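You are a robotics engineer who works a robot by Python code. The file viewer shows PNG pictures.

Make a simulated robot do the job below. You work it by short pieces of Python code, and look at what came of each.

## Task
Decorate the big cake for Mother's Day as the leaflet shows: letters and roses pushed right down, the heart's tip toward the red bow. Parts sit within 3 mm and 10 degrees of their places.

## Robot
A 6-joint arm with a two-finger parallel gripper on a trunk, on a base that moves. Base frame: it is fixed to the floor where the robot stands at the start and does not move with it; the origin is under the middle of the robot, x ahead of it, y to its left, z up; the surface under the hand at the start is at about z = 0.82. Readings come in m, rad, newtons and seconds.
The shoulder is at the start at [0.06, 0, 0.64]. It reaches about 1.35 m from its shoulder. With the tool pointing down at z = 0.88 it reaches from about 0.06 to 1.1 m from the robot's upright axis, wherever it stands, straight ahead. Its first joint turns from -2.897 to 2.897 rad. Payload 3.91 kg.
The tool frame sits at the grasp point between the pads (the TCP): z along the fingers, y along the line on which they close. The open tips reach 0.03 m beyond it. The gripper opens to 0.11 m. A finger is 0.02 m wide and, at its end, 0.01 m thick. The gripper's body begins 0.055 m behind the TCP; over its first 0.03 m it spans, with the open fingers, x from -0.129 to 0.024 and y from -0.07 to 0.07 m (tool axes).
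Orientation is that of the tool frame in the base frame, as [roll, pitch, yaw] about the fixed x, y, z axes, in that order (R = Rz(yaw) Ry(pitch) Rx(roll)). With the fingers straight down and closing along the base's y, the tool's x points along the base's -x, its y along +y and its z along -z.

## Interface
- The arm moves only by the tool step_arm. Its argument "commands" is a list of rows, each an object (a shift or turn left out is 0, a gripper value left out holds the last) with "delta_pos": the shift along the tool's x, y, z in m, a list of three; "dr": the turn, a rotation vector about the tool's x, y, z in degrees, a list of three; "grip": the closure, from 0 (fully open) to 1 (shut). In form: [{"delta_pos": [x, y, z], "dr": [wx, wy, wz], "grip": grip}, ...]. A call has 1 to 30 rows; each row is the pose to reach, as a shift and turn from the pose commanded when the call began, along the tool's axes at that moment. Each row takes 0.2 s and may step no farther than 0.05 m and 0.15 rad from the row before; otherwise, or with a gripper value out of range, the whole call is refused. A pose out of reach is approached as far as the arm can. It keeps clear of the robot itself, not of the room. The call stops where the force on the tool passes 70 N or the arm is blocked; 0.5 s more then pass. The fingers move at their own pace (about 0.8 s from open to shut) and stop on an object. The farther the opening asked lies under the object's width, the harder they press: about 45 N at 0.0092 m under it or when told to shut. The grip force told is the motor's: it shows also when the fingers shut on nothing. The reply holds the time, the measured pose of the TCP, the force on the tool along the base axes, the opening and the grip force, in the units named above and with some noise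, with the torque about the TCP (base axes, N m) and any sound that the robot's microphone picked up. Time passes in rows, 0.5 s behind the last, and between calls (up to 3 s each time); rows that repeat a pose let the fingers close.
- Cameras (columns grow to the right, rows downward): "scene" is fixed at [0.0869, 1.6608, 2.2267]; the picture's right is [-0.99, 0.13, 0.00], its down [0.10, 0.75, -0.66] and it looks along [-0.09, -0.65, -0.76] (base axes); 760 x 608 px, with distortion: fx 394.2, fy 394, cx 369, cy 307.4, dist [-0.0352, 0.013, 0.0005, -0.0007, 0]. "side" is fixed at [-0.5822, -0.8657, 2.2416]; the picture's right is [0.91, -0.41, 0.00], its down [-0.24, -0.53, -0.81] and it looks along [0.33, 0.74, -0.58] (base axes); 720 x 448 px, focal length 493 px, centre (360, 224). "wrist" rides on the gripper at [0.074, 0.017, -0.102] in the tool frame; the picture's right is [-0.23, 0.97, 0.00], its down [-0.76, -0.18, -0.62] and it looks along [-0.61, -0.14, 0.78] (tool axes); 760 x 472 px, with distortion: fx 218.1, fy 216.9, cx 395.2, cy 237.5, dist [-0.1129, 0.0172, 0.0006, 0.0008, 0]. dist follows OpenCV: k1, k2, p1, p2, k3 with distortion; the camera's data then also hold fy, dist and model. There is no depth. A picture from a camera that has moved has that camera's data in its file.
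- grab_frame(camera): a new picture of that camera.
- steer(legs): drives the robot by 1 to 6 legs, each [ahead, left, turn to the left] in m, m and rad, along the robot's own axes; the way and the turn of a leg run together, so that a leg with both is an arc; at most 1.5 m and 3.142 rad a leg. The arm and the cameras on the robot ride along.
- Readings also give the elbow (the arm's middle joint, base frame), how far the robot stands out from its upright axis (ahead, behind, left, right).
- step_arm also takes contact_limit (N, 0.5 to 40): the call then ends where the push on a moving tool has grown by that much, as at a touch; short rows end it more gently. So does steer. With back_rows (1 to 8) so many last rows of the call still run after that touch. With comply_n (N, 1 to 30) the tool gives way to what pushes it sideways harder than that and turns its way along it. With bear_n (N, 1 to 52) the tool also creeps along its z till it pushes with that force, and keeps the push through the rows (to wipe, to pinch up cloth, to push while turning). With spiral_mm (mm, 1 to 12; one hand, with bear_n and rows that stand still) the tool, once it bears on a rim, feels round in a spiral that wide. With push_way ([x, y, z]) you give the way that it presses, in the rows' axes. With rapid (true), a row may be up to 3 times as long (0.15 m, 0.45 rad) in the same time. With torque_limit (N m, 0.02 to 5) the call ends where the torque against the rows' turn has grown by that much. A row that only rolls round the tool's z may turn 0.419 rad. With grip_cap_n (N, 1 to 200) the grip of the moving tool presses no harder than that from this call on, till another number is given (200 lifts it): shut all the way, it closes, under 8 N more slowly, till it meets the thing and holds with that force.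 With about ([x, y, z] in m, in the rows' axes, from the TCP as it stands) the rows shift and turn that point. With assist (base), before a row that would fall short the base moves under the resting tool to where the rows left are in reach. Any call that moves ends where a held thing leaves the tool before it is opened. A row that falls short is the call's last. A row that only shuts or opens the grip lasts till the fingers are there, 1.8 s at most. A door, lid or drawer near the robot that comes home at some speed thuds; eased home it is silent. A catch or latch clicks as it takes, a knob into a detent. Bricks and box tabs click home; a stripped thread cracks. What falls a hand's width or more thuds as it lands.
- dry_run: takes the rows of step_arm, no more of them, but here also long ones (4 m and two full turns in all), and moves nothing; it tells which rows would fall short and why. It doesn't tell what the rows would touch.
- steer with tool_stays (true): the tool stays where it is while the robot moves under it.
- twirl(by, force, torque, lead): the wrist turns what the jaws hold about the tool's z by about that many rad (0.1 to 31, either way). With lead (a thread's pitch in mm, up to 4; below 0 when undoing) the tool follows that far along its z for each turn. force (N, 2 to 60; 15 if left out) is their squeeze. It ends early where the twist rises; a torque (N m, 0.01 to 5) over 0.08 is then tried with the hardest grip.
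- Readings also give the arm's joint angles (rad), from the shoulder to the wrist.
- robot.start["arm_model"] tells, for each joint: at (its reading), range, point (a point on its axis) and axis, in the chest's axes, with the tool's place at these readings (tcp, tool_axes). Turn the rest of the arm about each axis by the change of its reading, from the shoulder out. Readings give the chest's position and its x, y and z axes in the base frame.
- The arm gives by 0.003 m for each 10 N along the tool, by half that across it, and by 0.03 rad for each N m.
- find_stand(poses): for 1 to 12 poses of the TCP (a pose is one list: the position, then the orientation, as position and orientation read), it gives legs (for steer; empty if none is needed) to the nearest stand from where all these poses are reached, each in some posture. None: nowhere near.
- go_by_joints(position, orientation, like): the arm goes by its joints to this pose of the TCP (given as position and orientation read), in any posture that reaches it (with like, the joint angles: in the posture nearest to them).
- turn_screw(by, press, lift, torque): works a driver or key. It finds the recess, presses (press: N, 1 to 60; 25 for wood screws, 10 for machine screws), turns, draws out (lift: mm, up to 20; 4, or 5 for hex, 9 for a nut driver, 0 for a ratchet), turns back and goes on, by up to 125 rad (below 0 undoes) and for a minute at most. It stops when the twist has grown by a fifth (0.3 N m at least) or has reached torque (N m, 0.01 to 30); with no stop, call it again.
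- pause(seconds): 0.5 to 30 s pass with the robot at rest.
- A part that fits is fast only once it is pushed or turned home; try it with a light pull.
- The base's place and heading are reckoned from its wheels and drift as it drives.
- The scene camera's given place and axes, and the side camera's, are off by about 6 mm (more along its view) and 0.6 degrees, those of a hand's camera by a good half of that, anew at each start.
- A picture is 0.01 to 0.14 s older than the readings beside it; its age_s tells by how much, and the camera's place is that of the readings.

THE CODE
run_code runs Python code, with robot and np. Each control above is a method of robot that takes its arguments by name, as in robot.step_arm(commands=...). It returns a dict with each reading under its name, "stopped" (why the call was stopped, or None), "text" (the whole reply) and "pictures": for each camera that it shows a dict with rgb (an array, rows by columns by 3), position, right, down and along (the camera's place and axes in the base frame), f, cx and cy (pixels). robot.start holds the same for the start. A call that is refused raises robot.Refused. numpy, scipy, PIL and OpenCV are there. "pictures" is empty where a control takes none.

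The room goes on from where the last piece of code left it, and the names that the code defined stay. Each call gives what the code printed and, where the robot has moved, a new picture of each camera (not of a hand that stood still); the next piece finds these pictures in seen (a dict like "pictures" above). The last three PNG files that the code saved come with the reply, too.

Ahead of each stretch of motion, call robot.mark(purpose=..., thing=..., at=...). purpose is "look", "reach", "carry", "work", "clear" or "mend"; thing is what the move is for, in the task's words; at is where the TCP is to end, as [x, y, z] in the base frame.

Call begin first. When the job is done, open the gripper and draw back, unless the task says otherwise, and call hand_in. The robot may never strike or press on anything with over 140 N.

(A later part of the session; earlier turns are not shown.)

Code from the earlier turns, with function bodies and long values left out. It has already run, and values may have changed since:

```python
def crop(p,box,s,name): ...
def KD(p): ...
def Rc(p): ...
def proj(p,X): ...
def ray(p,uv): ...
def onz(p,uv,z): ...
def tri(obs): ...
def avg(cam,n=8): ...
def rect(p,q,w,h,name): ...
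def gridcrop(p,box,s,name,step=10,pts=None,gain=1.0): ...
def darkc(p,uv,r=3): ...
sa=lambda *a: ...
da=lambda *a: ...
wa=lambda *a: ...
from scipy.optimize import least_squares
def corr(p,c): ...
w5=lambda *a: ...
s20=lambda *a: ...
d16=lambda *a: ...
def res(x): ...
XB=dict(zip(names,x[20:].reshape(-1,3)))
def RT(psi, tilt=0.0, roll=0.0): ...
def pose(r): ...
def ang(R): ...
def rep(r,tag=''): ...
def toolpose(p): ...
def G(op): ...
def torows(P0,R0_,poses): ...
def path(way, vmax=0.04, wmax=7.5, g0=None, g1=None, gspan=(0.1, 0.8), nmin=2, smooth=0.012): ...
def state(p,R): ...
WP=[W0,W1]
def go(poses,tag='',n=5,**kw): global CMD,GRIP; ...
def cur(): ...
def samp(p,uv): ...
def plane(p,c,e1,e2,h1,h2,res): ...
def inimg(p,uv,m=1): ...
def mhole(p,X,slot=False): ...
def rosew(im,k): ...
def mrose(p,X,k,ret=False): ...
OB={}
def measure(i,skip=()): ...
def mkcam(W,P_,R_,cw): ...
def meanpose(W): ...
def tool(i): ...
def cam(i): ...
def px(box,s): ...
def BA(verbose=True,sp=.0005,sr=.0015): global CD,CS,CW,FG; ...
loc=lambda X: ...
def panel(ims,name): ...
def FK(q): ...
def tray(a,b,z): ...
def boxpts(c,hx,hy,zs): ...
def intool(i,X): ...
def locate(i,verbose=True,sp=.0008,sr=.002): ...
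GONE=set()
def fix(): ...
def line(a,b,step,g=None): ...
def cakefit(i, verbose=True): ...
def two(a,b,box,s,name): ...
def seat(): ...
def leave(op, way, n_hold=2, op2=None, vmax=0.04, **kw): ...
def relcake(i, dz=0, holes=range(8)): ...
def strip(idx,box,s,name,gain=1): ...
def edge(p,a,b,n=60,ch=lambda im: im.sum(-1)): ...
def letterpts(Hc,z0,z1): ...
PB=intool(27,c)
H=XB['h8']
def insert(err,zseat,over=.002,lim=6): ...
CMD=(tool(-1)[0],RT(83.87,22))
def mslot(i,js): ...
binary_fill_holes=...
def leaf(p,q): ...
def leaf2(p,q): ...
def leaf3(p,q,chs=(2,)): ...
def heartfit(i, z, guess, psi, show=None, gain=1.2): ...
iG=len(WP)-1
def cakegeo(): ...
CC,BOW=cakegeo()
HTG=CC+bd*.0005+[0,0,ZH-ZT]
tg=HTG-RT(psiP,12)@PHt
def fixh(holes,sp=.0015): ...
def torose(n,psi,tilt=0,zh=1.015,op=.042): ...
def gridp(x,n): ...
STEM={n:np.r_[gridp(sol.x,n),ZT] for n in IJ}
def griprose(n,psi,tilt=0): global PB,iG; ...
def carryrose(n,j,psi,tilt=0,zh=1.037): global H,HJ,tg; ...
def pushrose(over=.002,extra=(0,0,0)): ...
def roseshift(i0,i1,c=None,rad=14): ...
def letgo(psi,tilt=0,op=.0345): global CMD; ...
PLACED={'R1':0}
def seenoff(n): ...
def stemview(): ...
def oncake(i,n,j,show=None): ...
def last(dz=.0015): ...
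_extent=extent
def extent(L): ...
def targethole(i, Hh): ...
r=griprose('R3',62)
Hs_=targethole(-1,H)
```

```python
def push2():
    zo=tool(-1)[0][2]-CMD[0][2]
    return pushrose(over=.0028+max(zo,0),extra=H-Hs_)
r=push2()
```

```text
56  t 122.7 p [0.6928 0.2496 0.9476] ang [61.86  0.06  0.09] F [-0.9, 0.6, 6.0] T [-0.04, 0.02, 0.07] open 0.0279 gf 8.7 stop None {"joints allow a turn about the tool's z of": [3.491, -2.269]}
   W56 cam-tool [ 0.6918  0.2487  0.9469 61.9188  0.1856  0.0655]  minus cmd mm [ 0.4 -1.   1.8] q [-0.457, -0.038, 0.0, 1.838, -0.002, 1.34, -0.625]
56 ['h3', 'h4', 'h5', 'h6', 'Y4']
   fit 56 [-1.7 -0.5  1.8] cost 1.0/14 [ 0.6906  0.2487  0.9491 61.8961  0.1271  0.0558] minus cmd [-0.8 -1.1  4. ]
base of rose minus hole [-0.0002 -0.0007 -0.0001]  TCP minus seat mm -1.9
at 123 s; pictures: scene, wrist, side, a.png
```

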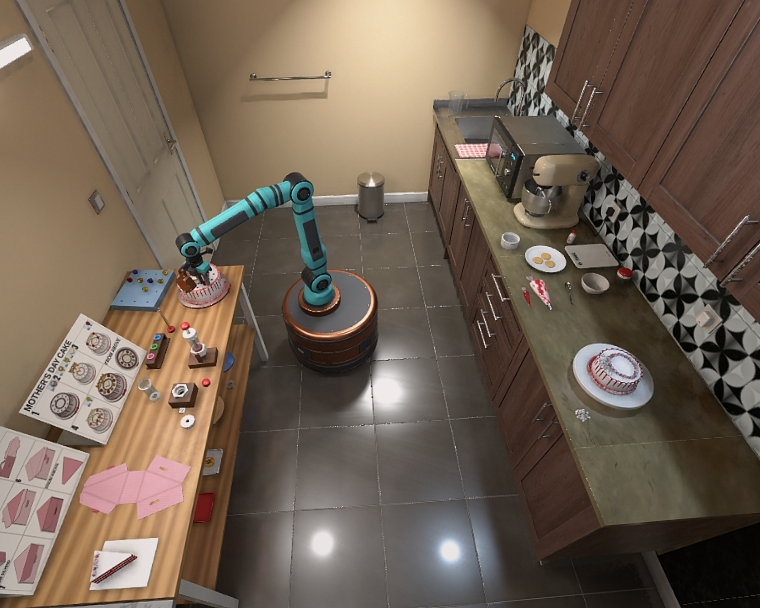

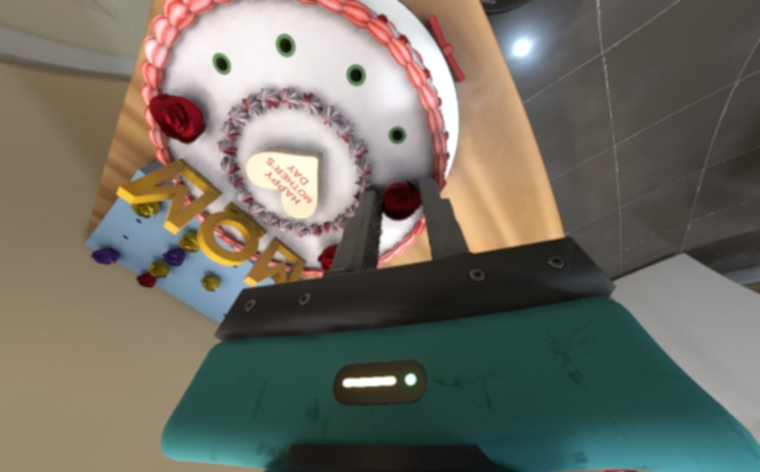

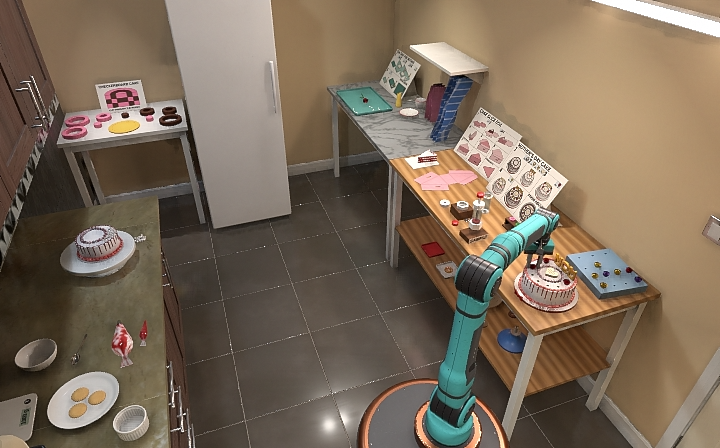

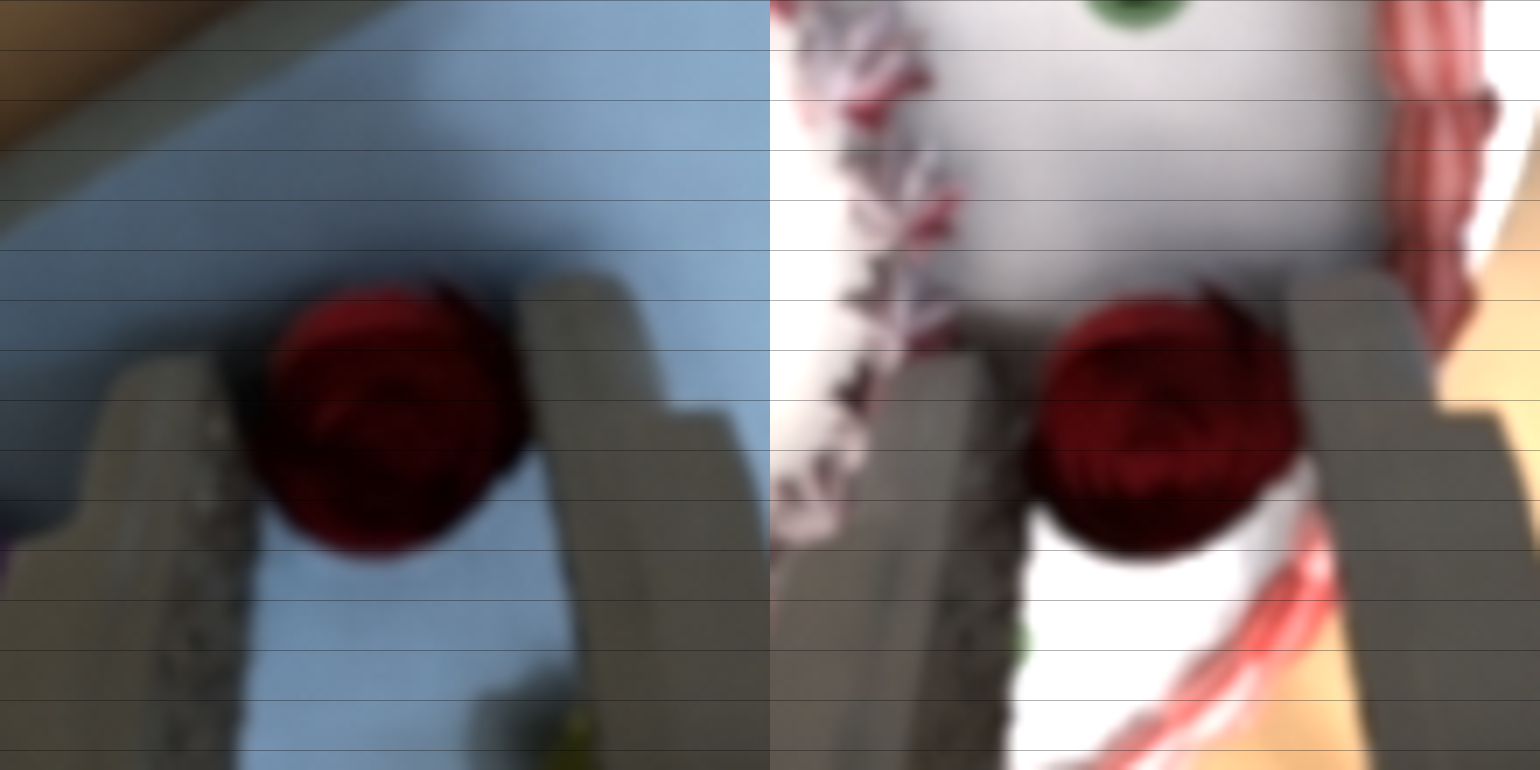

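```python
def letgo(psi,tilt=0,op=.0345):
    global CMD
    i0=len(WP)-1; up=0
    if WP[i0]['r']['stopped']: CMD=(meanpose(WP[i0])[0],RT(psi,tilt))
    else: up=max(0,tg[2]-.0005-CMD[0][2])
    s=cur(); robot.mark(purpose='clear',thing='rose',at=[s[0],s[1],1.01])
    up=min(up,.0025)
    r=go([(CMD[0]+[0,0,up],CMD[1],G(op))]); assert r['opening']>op-.003
    i=len(WP)-1; measure(i,GONE)
    for k in [k for k in OB if k[0]==i and k[1][0]!='h']: OB.pop(k)
    locate(i,sp=.002); print('tool moved',np.round((tool(i)[0]-tool(i0)[0])@tool(i)[1]*1e3,2),'rose px shift',roseshift(i0,i))
def griprose(n,psi,tilt=0,dz=.0007):
    global PB,iG
    i=len(WP)-1; p=cam(i); m=mrose(p,XB[n],n[0],True); off=np.linalg.norm(m[0]-proj(p,XB[n])); print('rose seen off by px',off,m[1:])
    assert off<3
    Rg=RT(psi,tilt); g=STEM[n]+[0,0,.0125+dz]-.0255*Rg[:,2]
    o=tool(i)[0]+tool(i)[1]@[0,0,.026]-(CMD[0]+CMD[1]@[0,0,.026])
    s=cur(); e=np.r_[g-o*.7,psi,tilt,0]
    r=go(line(s,e,.0049),contact_limit=4); assert r['stopped'] is None
    i=len(WP)-1; measure(i,GONE); m=mrose(cam(i),XB[n],n[0],True); assert m[1]<.029 and np.linalg.norm(m[0]-proj(cam(i),XB[n]))<5
    OB[i,n]=(m[0],.5); locate(i); GONE.add(n); q=intool(i,STEM[n]); print('stem in tool',q,m)
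    assert abs(q[1])<.0015
    r=go([(CMD[0],CMD[1],1.0)],grip_cap_n=11); fix(); iG=len(WP)-1
    PB=(intool(-1,STEM[n])+q)/2; print('stem in tool',intool(-1,STEM[n]),'shift',roseshift(i,iG)); PB[1]=0
    return r
letgo(62); PLACED['R3']=2
g=torose('R4',142,18)
r=griprose('R4',142,18,dz=.002)
strip([iG-1,iG],(345,150,455,260),7,'a.png',1.4)
gridcrop(avg('side',4),(520,190,680,320),8,'b.png',10)
```

```text
57  t 123.3 p [0.6923 0.2505 0.9479] ang [61.86  0.17  0.02] F [0.4, -0.7, 0.9] T [0.0, -0.04, 0.01] open 0.0347 gf 0.1 stop None {"joints allow a turn about the tool's z of": [3.491, -2.269]}
   W57 cam-tool [ 0.6921  0.2494  0.9479 61.8921  0.2067  0.0912]  minus cmd mm [ 0.7 -0.4  0.3] q [-0.459, -0.037, 0.0, 1.836, -0.002, 1.342, -0.623]
57 ['h3', 'h4', 'h5', 'h6', 'Y4']
   fit 57 [-1.4 -0.5  1.1] cost 0.6/14 [ 0.6908  0.2494  0.949  61.8493  0.1918  0.0403] minus cmd [-0.6 -0.3  1.5]
tool moved [-0.76  0.2   0.07] rose px shift (array([-0.46, -0.93]), np.float64(0.82))
18 [array([0.    , 0.    , 0.0108]), array([ 0.    , -0.    ,  0.0352]), array([ 0.0048, -0.0016,  0.0638])] over letters [np.float64(1.015), np.float64(1.015)]
wall gap 0.031 wrist gap 0.069 box low z 0.934 near letters 1.019185753717618
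58  t 127.3 p [1.0925 0.1143 0.9245] ang [141.78  18.16  -0.03] F [-0.2, 0.0, 0.3] T [0.03, 0.0, -0.02] open 0.0407 gf 0.0 stop None {"joints allow a turn about the tool's z of": [5.236, -0.698]}
   W58 cam-tool [  1.093    0.1143   0.9243 141.7518  17.9391  -0.0038]  minus cmd mm [ 1.3 -1.5  3.1] q [-0.178, 0.492, 0.0, 1.194, -0.248, 1.246, -2.244]
58 ['P2', 'R4']
   fit 58 [ 0.1 -0.5  0.2] cost 1.8/10 [  1.0929   0.1138   0.9246 141.7407  18.0622  -0.0309] minus cmd [ 1.2 -2.   3.3]
rose seen off by px 0.7353331897931825 (np.float64(0.02555623127277082), np.float64(0.9664634146341463))
59  t 129.2 p [1.091  0.1155 0.8924] ang [141.78  18.16  -0.03] F [0.5, -0.5, -0.1] T [0.0, -0.02, 0.03] open 0.0407 gf 0.0 stop None {"joints allow a turn about the tool's z of": [5.236, -0.698]}
   W59 cam-tool [  1.0917   0.1151   0.8926 141.7204  18.0272   0.0022]  minus cmd mm [ 1.5 -2.4  0.7] q [-0.18, 0.494, 0.0, 1.248, -0.253, 1.192, -2.227]
59 ['P2', 'R4']
   fit 59 [ 0.  -0.3  0.1] cost 1.2/10 [  1.0913   0.115    0.8926 141.7185  18.0998  -0.0239] minus cmd [ 1.2 -2.5  0.7]
stem in tool [-0.005  -0.0007  0.0374] (array([398.6719, 200.619 ]), np.float64(0.02631035681403073), np.float64(0.9603658536585366))
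60  t 130.6 p [1.0906 0.116  0.8927] ang [141.78  17.99  -0.21] F [0.1, 0.8, 0.1] T [0.02, -0.01, 0.02] open 0.0277 gf 7.2 stop None {'mean force': [-0.01, -0.41, 0.14], "joints allow a turn about the tool's z of": [5.236, -0.698]}
   W60 cam-tool [  1.0911   0.1142   0.8932 141.768   18.0017  -0.1194]  minus cmd mm [ 0.9 -3.4  1.3] q [-0.18, 0.494, 0.0, 1.246, -0.255, 1.197, -2.227]
60 ['P2']
   fit 60 [-0.5  0.4  0. ] cost 0.3/8 [  1.0903   0.1154   0.893  141.7649  17.9908  -0.1628] minus cmd [ 0.2 -2.1  1.1]
stem in tool [-0.004  -0.001   0.0381] shift (array([ 0.8 , -0.58]), np.float64(0.75))
at 131 s; pictures: scene, wrist, side, a.png, b.png
```

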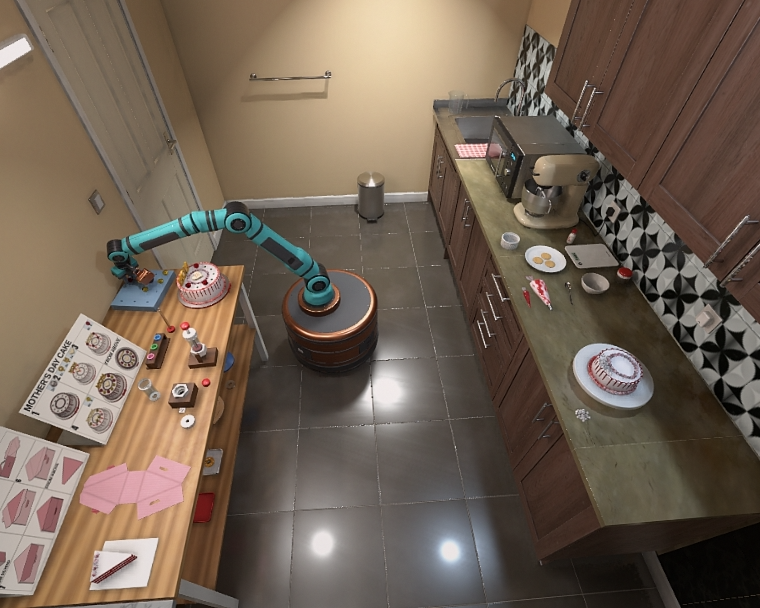

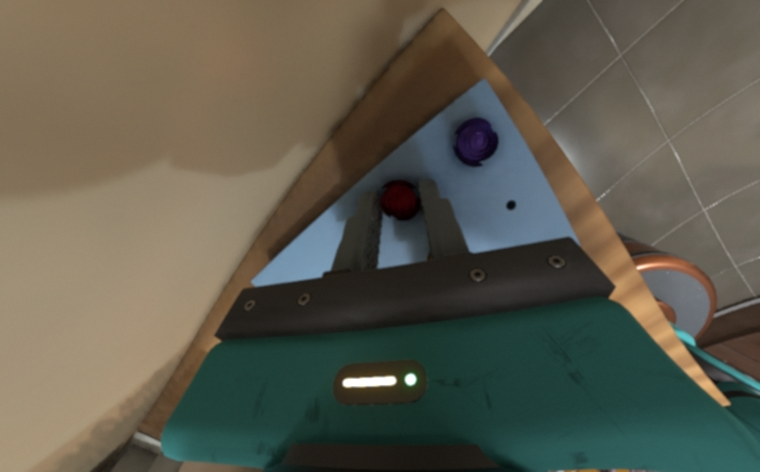

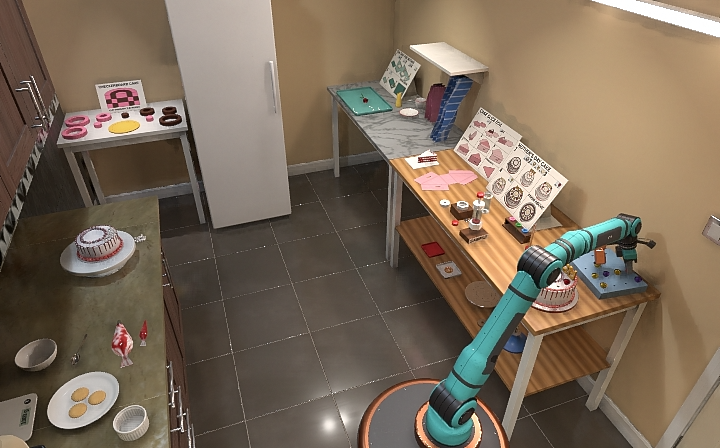

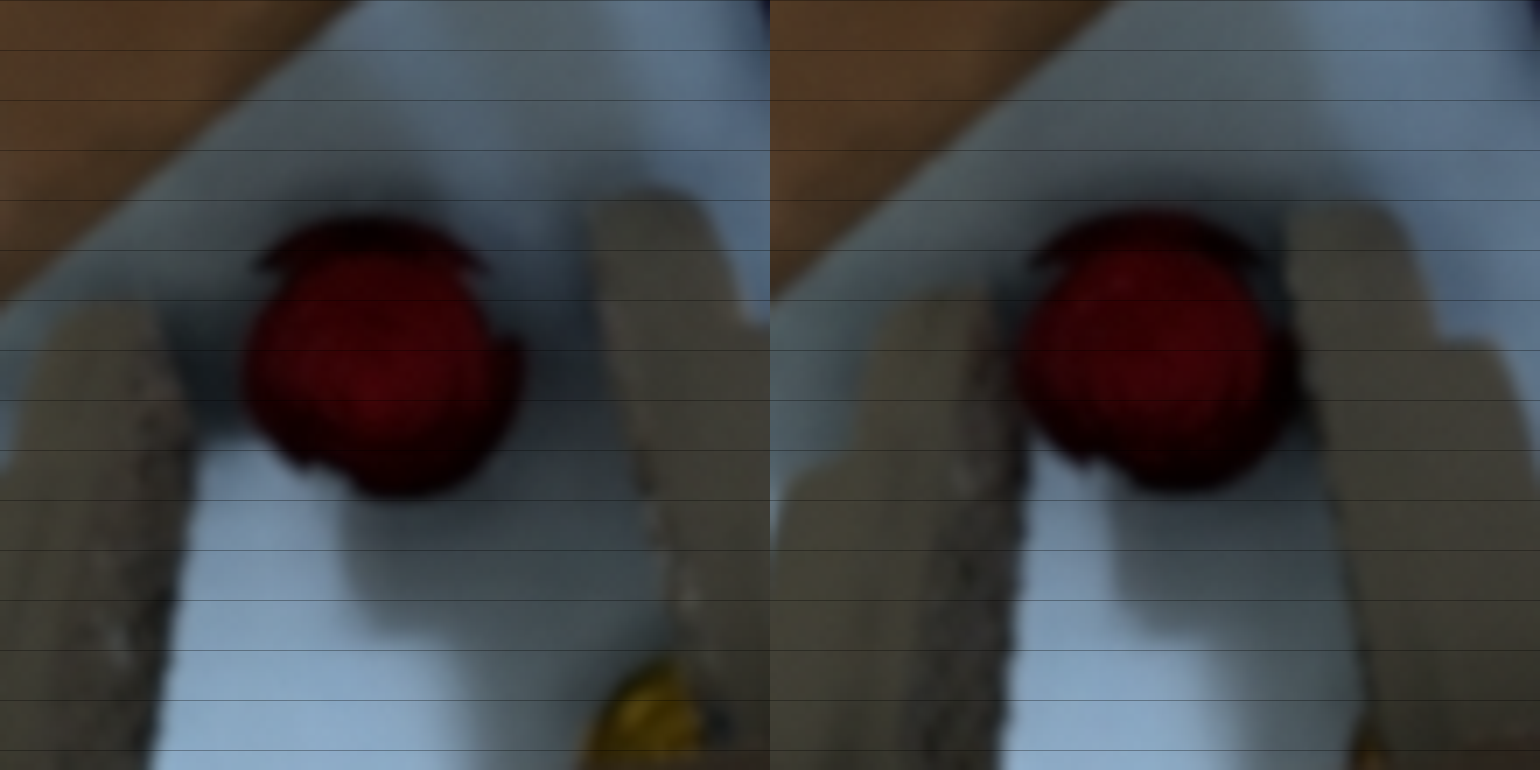

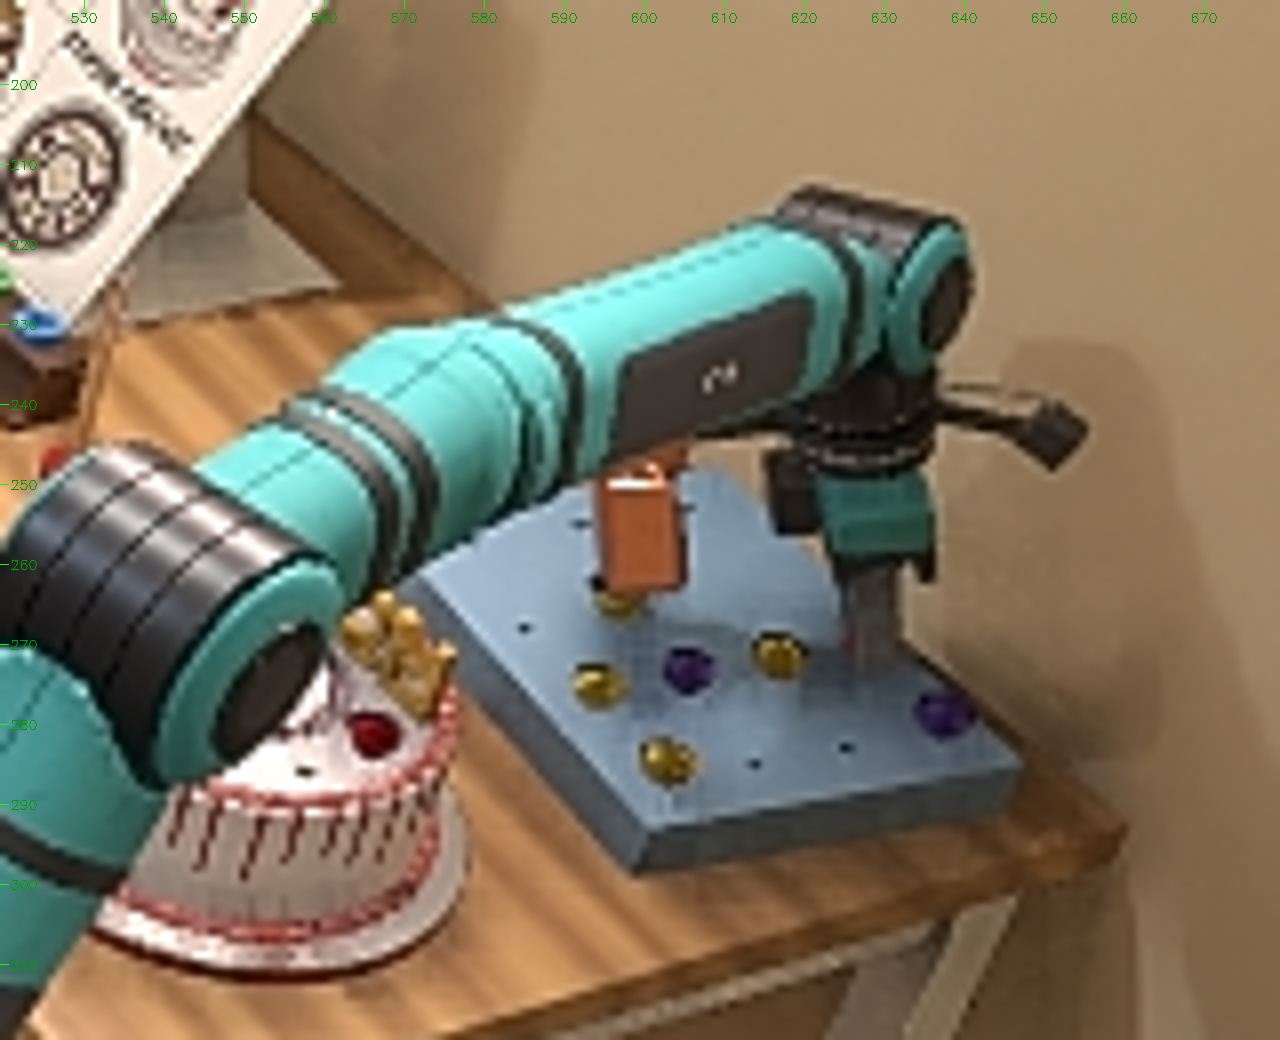

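```python
carryrose('R4',5,132,18); stemview()
for n,j in PLACED.items(): oncake(-1,n,j)
hc,ha=heartfit(-1,HTG[2],HTG,BOW); print(hc-CC)
```

```text
21 [array([-0.    ,  0.    ,  0.0093]), array([-0.    ,  0.    ,  0.0302]), array([-0.003 ,  0.0002,  0.0572])] over letters [array([0.816, 0.139, 1.037]), array([0.787, 0.141, 1.037])]
wall gap 0.033 wrist gap 0.070 box low z 0.914 near letters 1.0043142228906805
61  t 135.3 p [0.6739 0.1477 0.9864] ang [132.04  17.99  -0.21] F [-0.2, -0.8, -0.1] T [-0.01, -0.01, -0.02] open 0.0277 gf 7.3 stop None {"joints allow a turn about the tool's z of": [4.712, -1.047]}
   W61 cam-tool [  0.6737   0.1464   0.9874 132.0303  17.9251  -0.1247]  minus cmd mm [-0.  -3.4  2.1] q [-0.412, -0.175, 0.0, 1.918, -0.311, 1.309, -1.826]
61 ['h1', 'h4', 'h6', 'Y2', 'P1', 'Y4']
   fit 61 [-0.7  0.5  0.5] cost 8.1/18 [  0.6731   0.1475   0.9874 131.9125  18.2686   0.0776] minus cmd [-0.7 -2.3  2.2]
   res {'h1': [0.2, -0.0], 'h4': [-0.1, 0.0], 'h6': [0.0, 0.1], 'Y2': [-0.8, -0.3], 'P1': [0.0, 0.2], 'Y4': [-0.1, -0.3]}
base of rose minus hole [-0.0005 -0.0024  0.0392]
shift in hand (array([-1.48,  0.25]), np.float64(0.49))
  R1 in hole 0, frame 61: bloom middle 13.2 mm above the top (tray: 11), side 0.4, dia 23.0, view 47 deg
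  R2 in hole 7, frame 61: bloom middle 12.6 mm above the top (tray: 11), side 0.2, dia 24.9, view 69 deg
   heart centre [0.7328 0.1921] tip heading 173.3 match 0.86
[-0.0008  0.0009  0.0109]
at 135 s; pictures: scene, wrist, side, a.png, b.png, c.png
```

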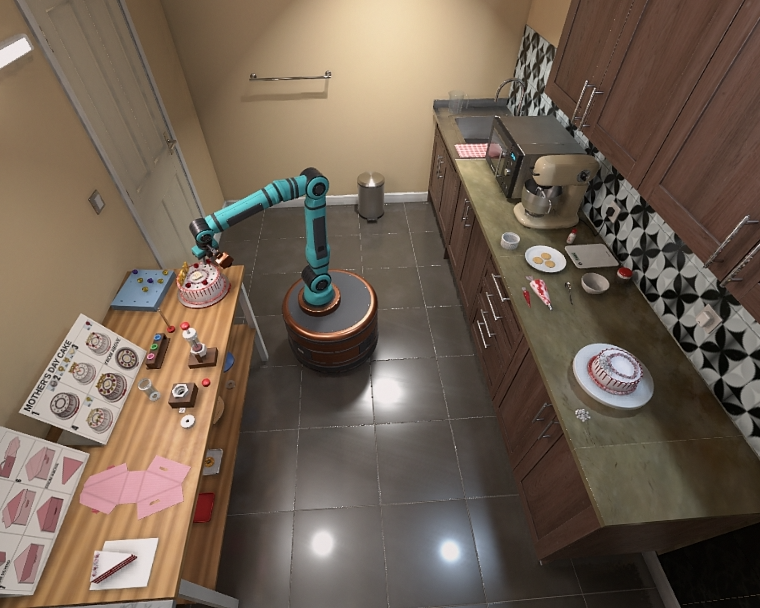

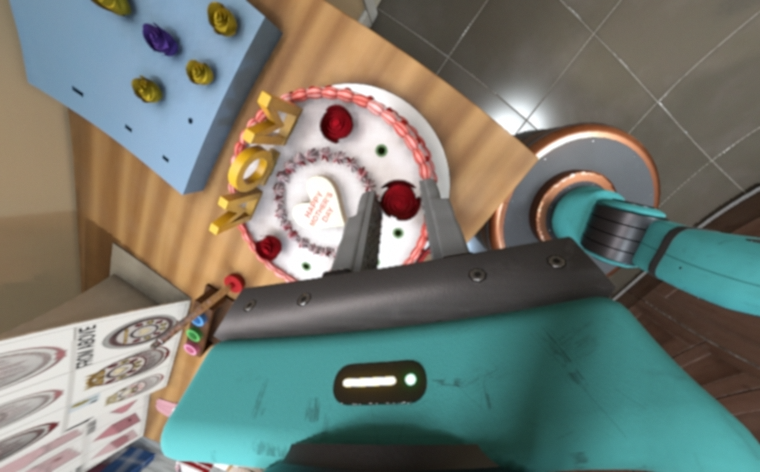

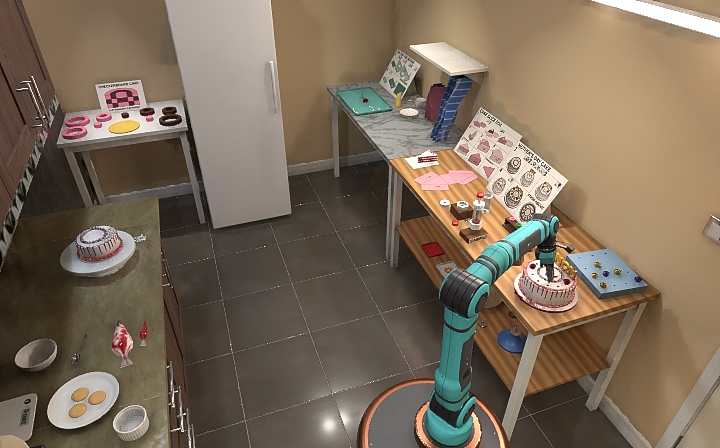

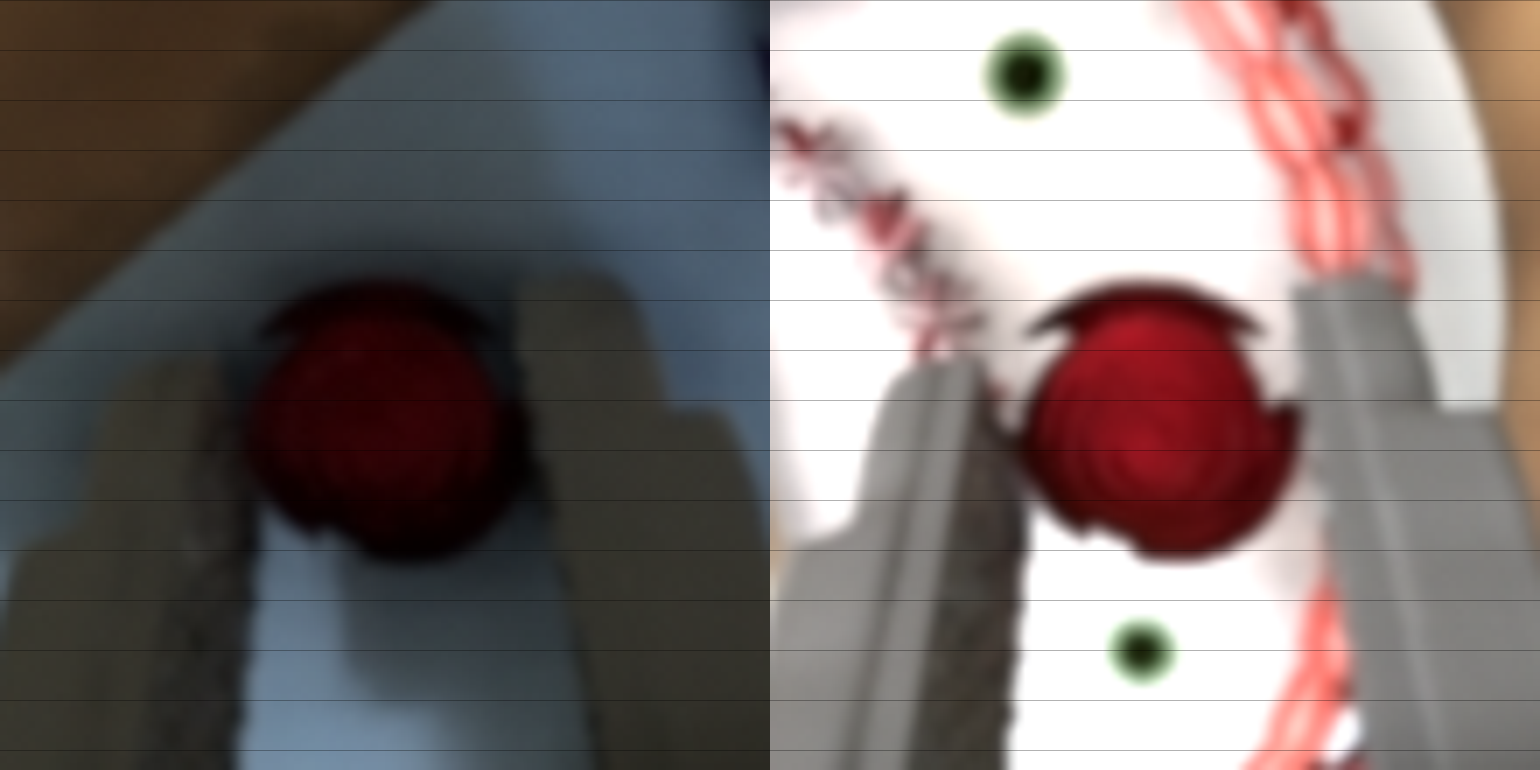

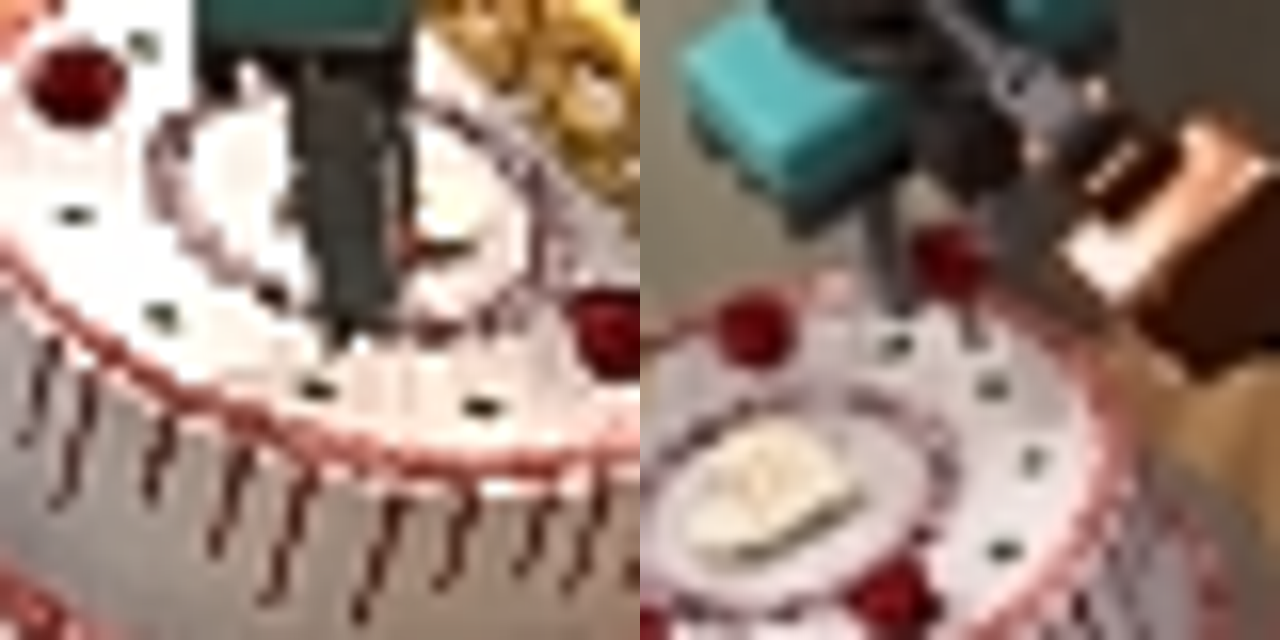

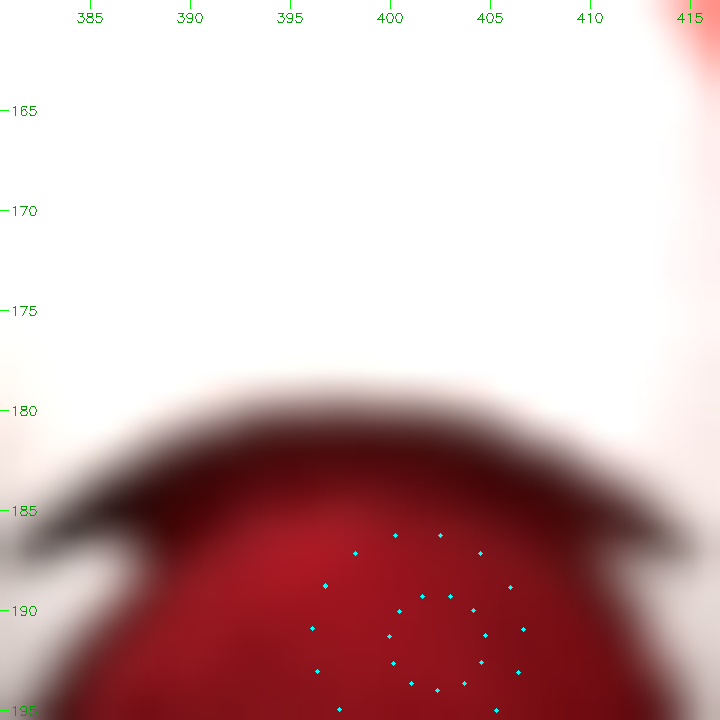

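```python
Hs_=H.copy(); r=push2()
```

```text
62  t 137.1 p [0.6743 0.1518 0.9705] ang [132.1   17.99  -0.26] F [-0.7, -0.3, -0.1] T [-0.07, 0.08, -0.01] open 0.0277 gf 7.6 stop stopped in row 6: the force on the tool changed by as much as was asked; the commanded pose now lies on the row's line, as far along as the tool got {"joints allow a turn about the tool's z of": [4.712, -1.047], 'stopped in row 6': "the force on the tool changed by as much as was asked; the commanded pose now lies on the row's line, as far along as the tool got"}
clock: 137.1
position: [0.6743, 0.1518, 0.9705]
orientation: [3.137, -0.314, -0.836]
force: [-0.7, -0.3, -0.1]
torque: [-0.07, 0.08, -0.01]
opening: 0.0277
grip_force: 7.6
joint angles: [-0.417, -0.168, 0.0, 1.941, -0.314, 1.283, -1.81]
elbow: [0.1334, -0.0219, 1.2326]
joints allow a turn about the tool's z of: [4.712, -1.047]
robot x, y, heading: [0.1204, -0.0022, -0.005]
stands out: [0.6, 0.305, 0.305, 0.305]
chest position: [0.1815, 0.0006, 0.6401]
chest axes: [[1.0, -0.001, -0.0021], [0.001, 1.0, -0.0004], [0.0021, 0.0004, 1.0]]
stopped in row 6: the force on the tool changed by as much as was asked; the commanded pose now lies on the row's line, as far along as the tool got
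   W62 cam-tool [  0.6745   0.1497   0.9704 132.03    17.9025  -0.2327]  minus cmd mm [ 0.3 -2.5 27.1] q [-0.417, -0.168, 0.0, 1.941, -0.314, 1.283, -1.81]
62 ['h1', 'h4', 'h6', 'Y2', 'Y4']
   fit 62 [-0.5  0.2  0.4] cost 1.1/12 [  0.6739   0.1509   0.9709 132.079   17.9525  -0.3011] minus cmd [-0.6  1.2  0.5]
base of rose minus hole [0.     0.001  0.0226]  TCP minus seat mm 22.2
at 137 s; pictures: scene, wrist, side, a.png
```

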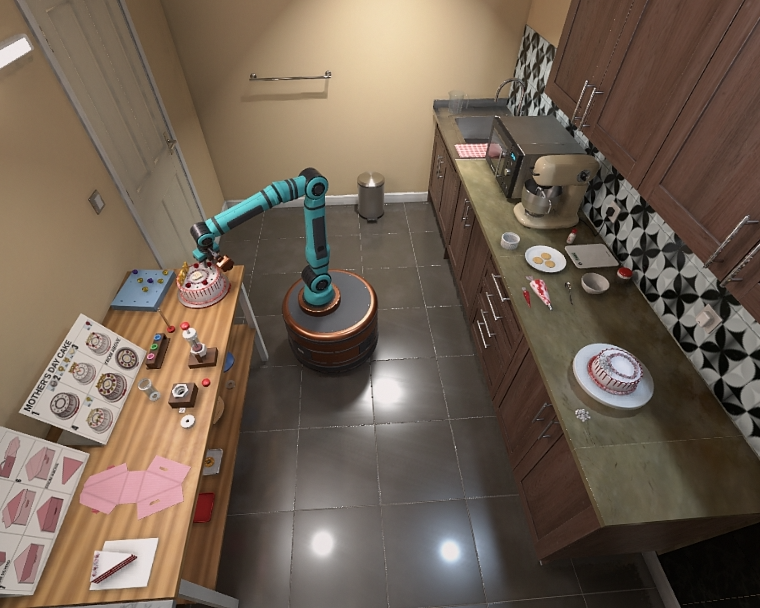

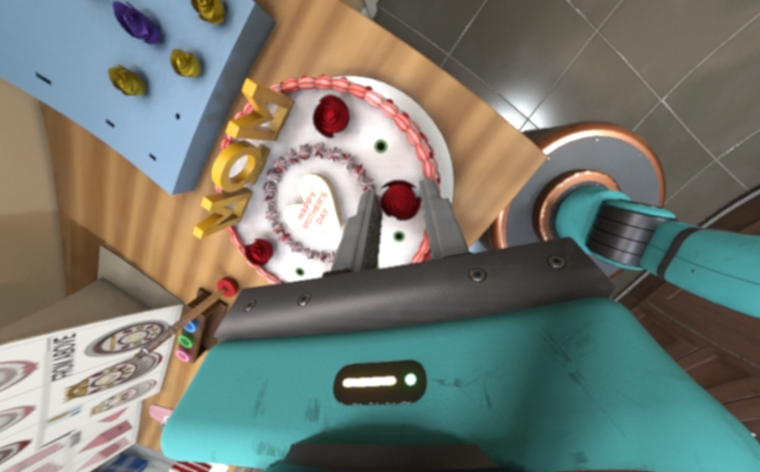

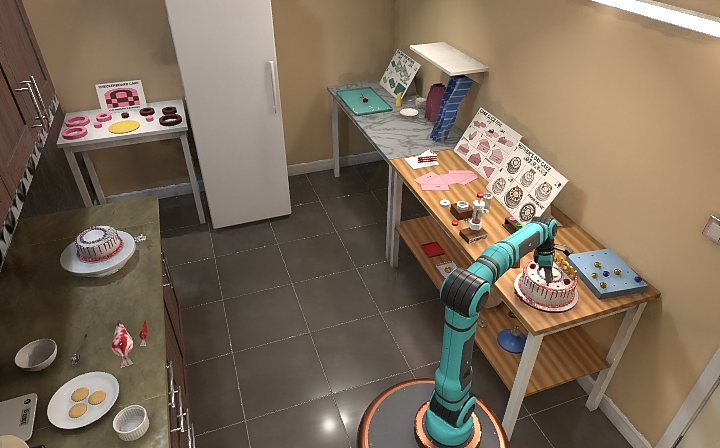

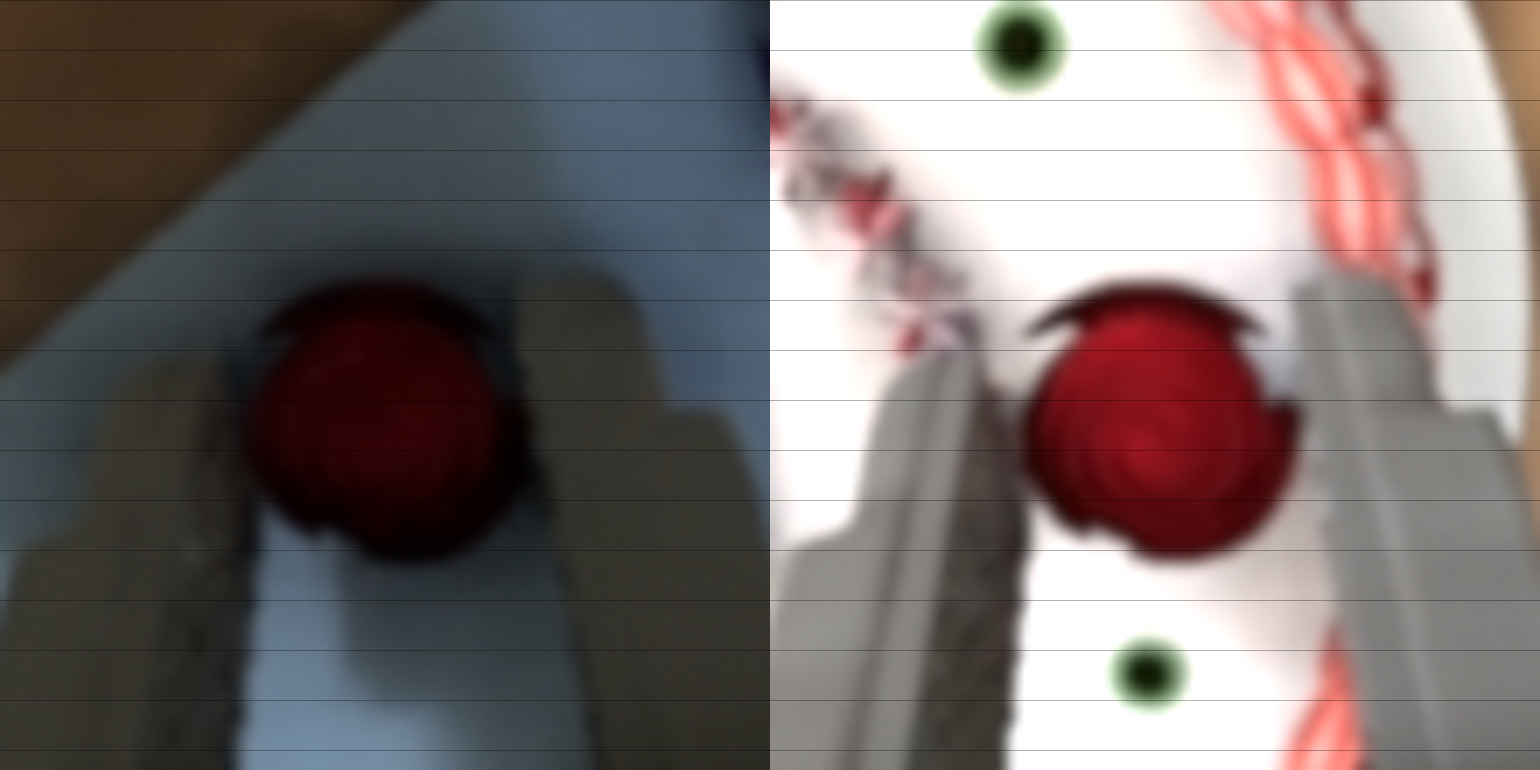

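```python
CMD=(meanpose(WP[-1])[0],RT(132,18)); s=cur()
a=s+[-.0005,-.0011,0,0,0,0]; b=a-[0,0,.004,0,0,0]; e=a.copy(); e[2]=tg[2]+.004; f=a.copy(); f[2]=tg[2]-.003
r=go(line(s,a,.003)+line(a,b,.002)+line(b,e,.0048)+line(e,f,.003),contact_limit=5)
def seatrep():
    i=len(WP)-1; measure(i,GONE)
    for k in [k for k in OB if k[0]==i and k[1][0]!='h']: OB.pop(k)
    locate(i,sp=.002); d=tool(-1)[0]+tool(-1)[1]@PB-H; print('base of rose minus hole',d,' TCP minus seat mm %.1f'%((meanpose(WP[i])[0][2]-tg[2])*1e3))
    strip([i-1,i],(345,140,455,250),7,'a.png',1.2); return d
seatrep()
```

```text
63  t 139.4 p [0.6733 0.1504 0.9497] ang [132.1   17.99  -0.21] F [-1.6, -1.3, 0.9] T [-0.04, -0.02, 0.02] open 0.0277 gf 6.9 stop stopped in row 9: the force on the tool changed by as much as was asked; the commanded pose now lies on the row's line, as far along as the tool got {"joints allow a turn about the tool's z of": [4.712, -1.222], 'stopped in row 9': "the force on the tool changed by as much as was asked; the commanded pose now lies on the row's line, as far along as the tool got"}
clock: 139.4
position: [0.6733, 0.1504, 0.9497]
orientation: [3.138, -0.314, -0.836]
force: [-1.6, -1.3, 0.9]
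torque: [-0.04, -0.02, 0.02]
opening: 0.0277
grip_force: 6.9
joint angles: [-0.417, -0.164, 0.0, 1.976, -0.318, 1.244, -1.798]
elbow: [0.1334, -0.0173, 1.2308]
joints allow a turn about the tool's z of: [4.712, -1.222]
robot x, y, heading: [0.1204, -0.0022, -0.005]
stands out: [0.599, 0.305, 0.305, 0.305]
chest position: [0.1815, 0.0006, 0.6402]
chest axes: [[1.0, -0.001, -0.002], [0.001, 1.0, -0.0004], [0.002, 0.0004, 1.0]]
stopped in row 9: the force on the tool changed by as much as was asked; the commanded pose now lies on the row's line, as far along as the tool got
   W63 cam-tool [  0.6743   0.1494   0.9513 132.061   17.9905  -0.167 ]  minus cmd mm [ 0.4 -0.2  6.1] q [-0.417, -0.164, 0.0, 1.976, -0.318, 1.244, -1.798]
63 ['h4', 'h6', 'Y2', 'Y4']
   fit 63 [-0.2  0.6  0.9] cost 1.4/10 [  0.6736   0.1505   0.9514 131.949   17.9714  -0.1848] minus cmd [-0.7  1.1  0.1]
base of rose minus hole [-0.0002  0.0007  0.0032]  TCP minus seat mm 2.3
at 139 s; pictures: scene, wrist, side, a.png
```

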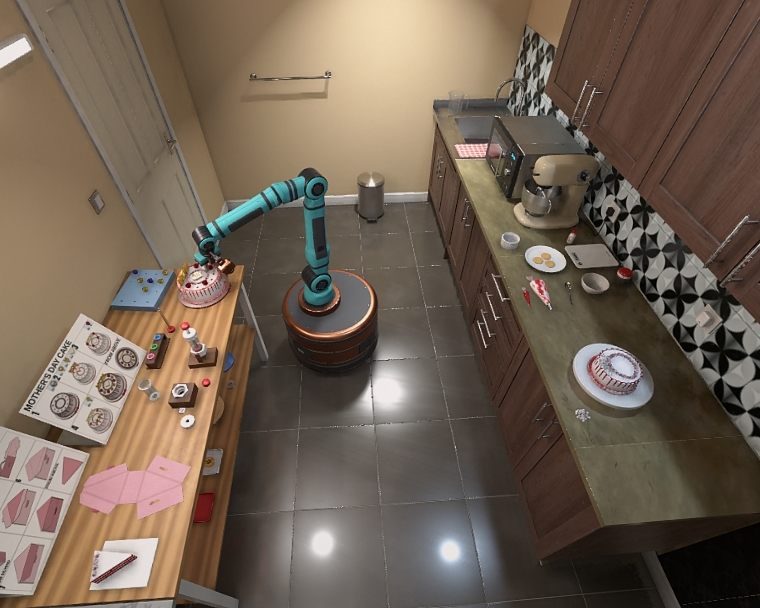

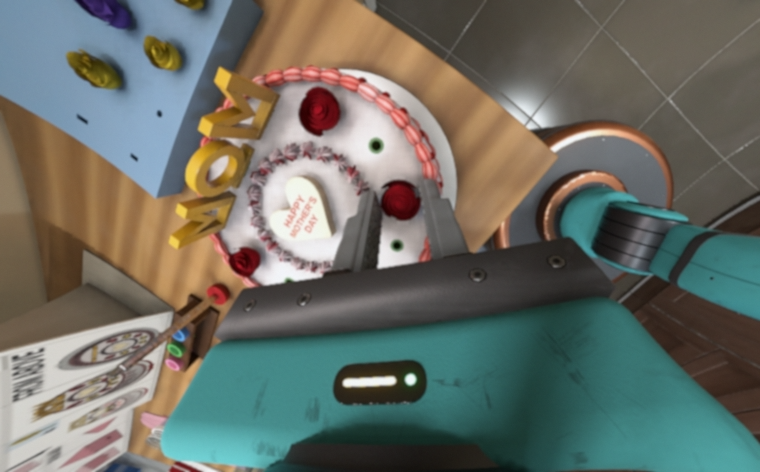

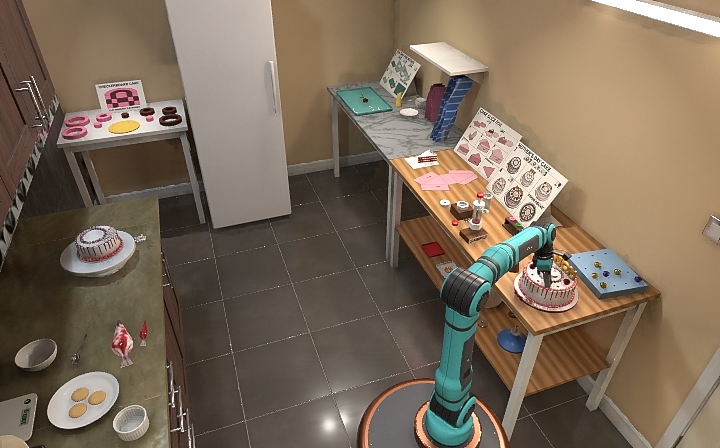

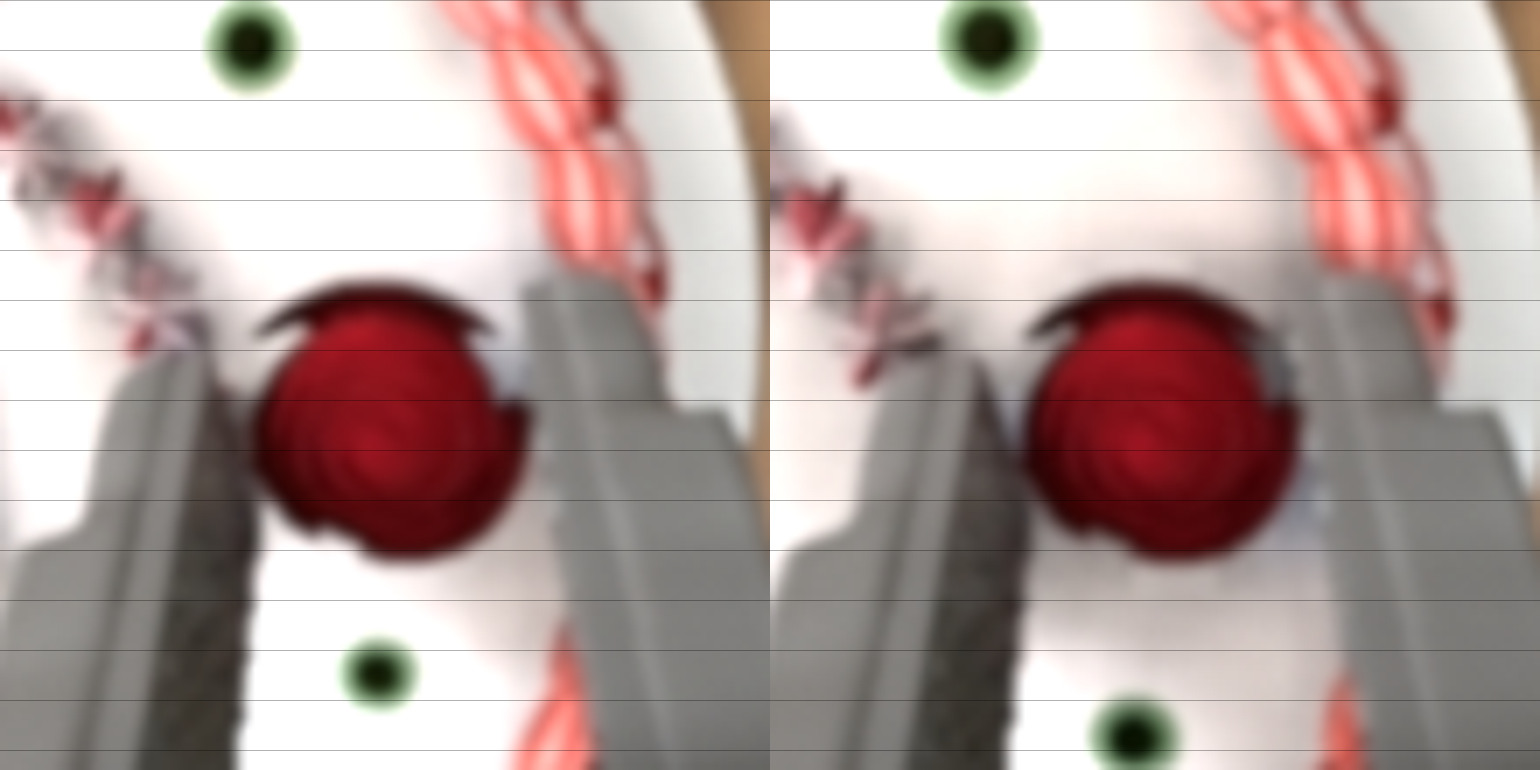

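```python
CMD=(meanpose(WP[-1])[0],RT(132,18)); s=cur()
a=s+[-.0003,-.0005,-.001,0,0,0]; f=a-[0,0,.003,0,0,0]
r=go(line(s,a,.002)+line(a,f,.001),contact_limit=8); seatrep()
for n,j in PLACED.items(): oncake(-1,n,j)
```

```text
64  t 141.3 p [0.6739 0.15   0.9469] ang [132.04  17.99  -0.09] F [1.0, 0.9, 2.0] T [0.08, -0.03, 0.04] open 0.0277 gf 6.8 stop stopped in row 4: the force on the tool changed by as much as was asked; the commanded pose now lies on the row's line, as far along as the tool got {"joints allow a turn about the tool's z of": [4.712, -1.222], 'stopped in row 4': "the force on the tool changed by as much as was asked; the commanded pose now lies on the row's line, as far along as the tool got"}
clock: 141.3
position: [0.6739, 0.15, 0.9469]
orientation: [3.14, -0.314, -0.837]
force: [1.0, 0.9, 2.0]
torque: [0.08, -0.03, 0.04]
opening: 0.0277
grip_force: 6.8
joint angles: [-0.415, -0.164, 0.0, 1.981, -0.316, 1.239, -1.799]
elbow: [0.131, -0.0209, 1.2325]
joints allow a turn about the tool's z of: [4.712, -1.222]
robot x, y, heading: [0.1204, -0.0022, -0.005]
stands out: [0.599, 0.305, 0.305, 0.305]
chest position: [0.1815, 0.0007, 0.6402]
chest axes: [[1.0, -0.001, -0.002], [0.001, 1.0, -0.0005], [0.002, 0.0005, 1.0]]
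stopped in row 4: the force on the tool changed by as much as was asked; the commanded pose now lies on the row's line, as far along as the tool got
   W64 cam-tool [  0.6741   0.1501   0.9481 132.0112  17.9858  -0.0369]  minus cmd mm [0.6 0.6 1.6] q [-0.415, -0.164, 0.0, 1.981, -0.316, 1.239, -1.799]
64 ['h4', 'h6', 'Y2', 'Y4']
   fit 64 [-1.  -0.4  3.4] cost 1.5/10 [  0.673    0.1497   0.9509 131.9976  17.9799  -0.0643] minus cmd [-1.1 -0.4  2.8]
base of rose minus hole [-0.0007 -0.0001  0.0027]  TCP minus seat mm -0.7
  R1 in hole 0, frame 64: bloom middle 11.7 mm above the top (tray: 11), side 0.6, dia 23.1, view 41 deg
  R2 in hole 7, frame 64: bloom middle 12.5 mm above the top (tray: 11), side 0.0, dia 25.4, view 65 deg
at 142 s; pictures: scene, wrist, side, a.png
```

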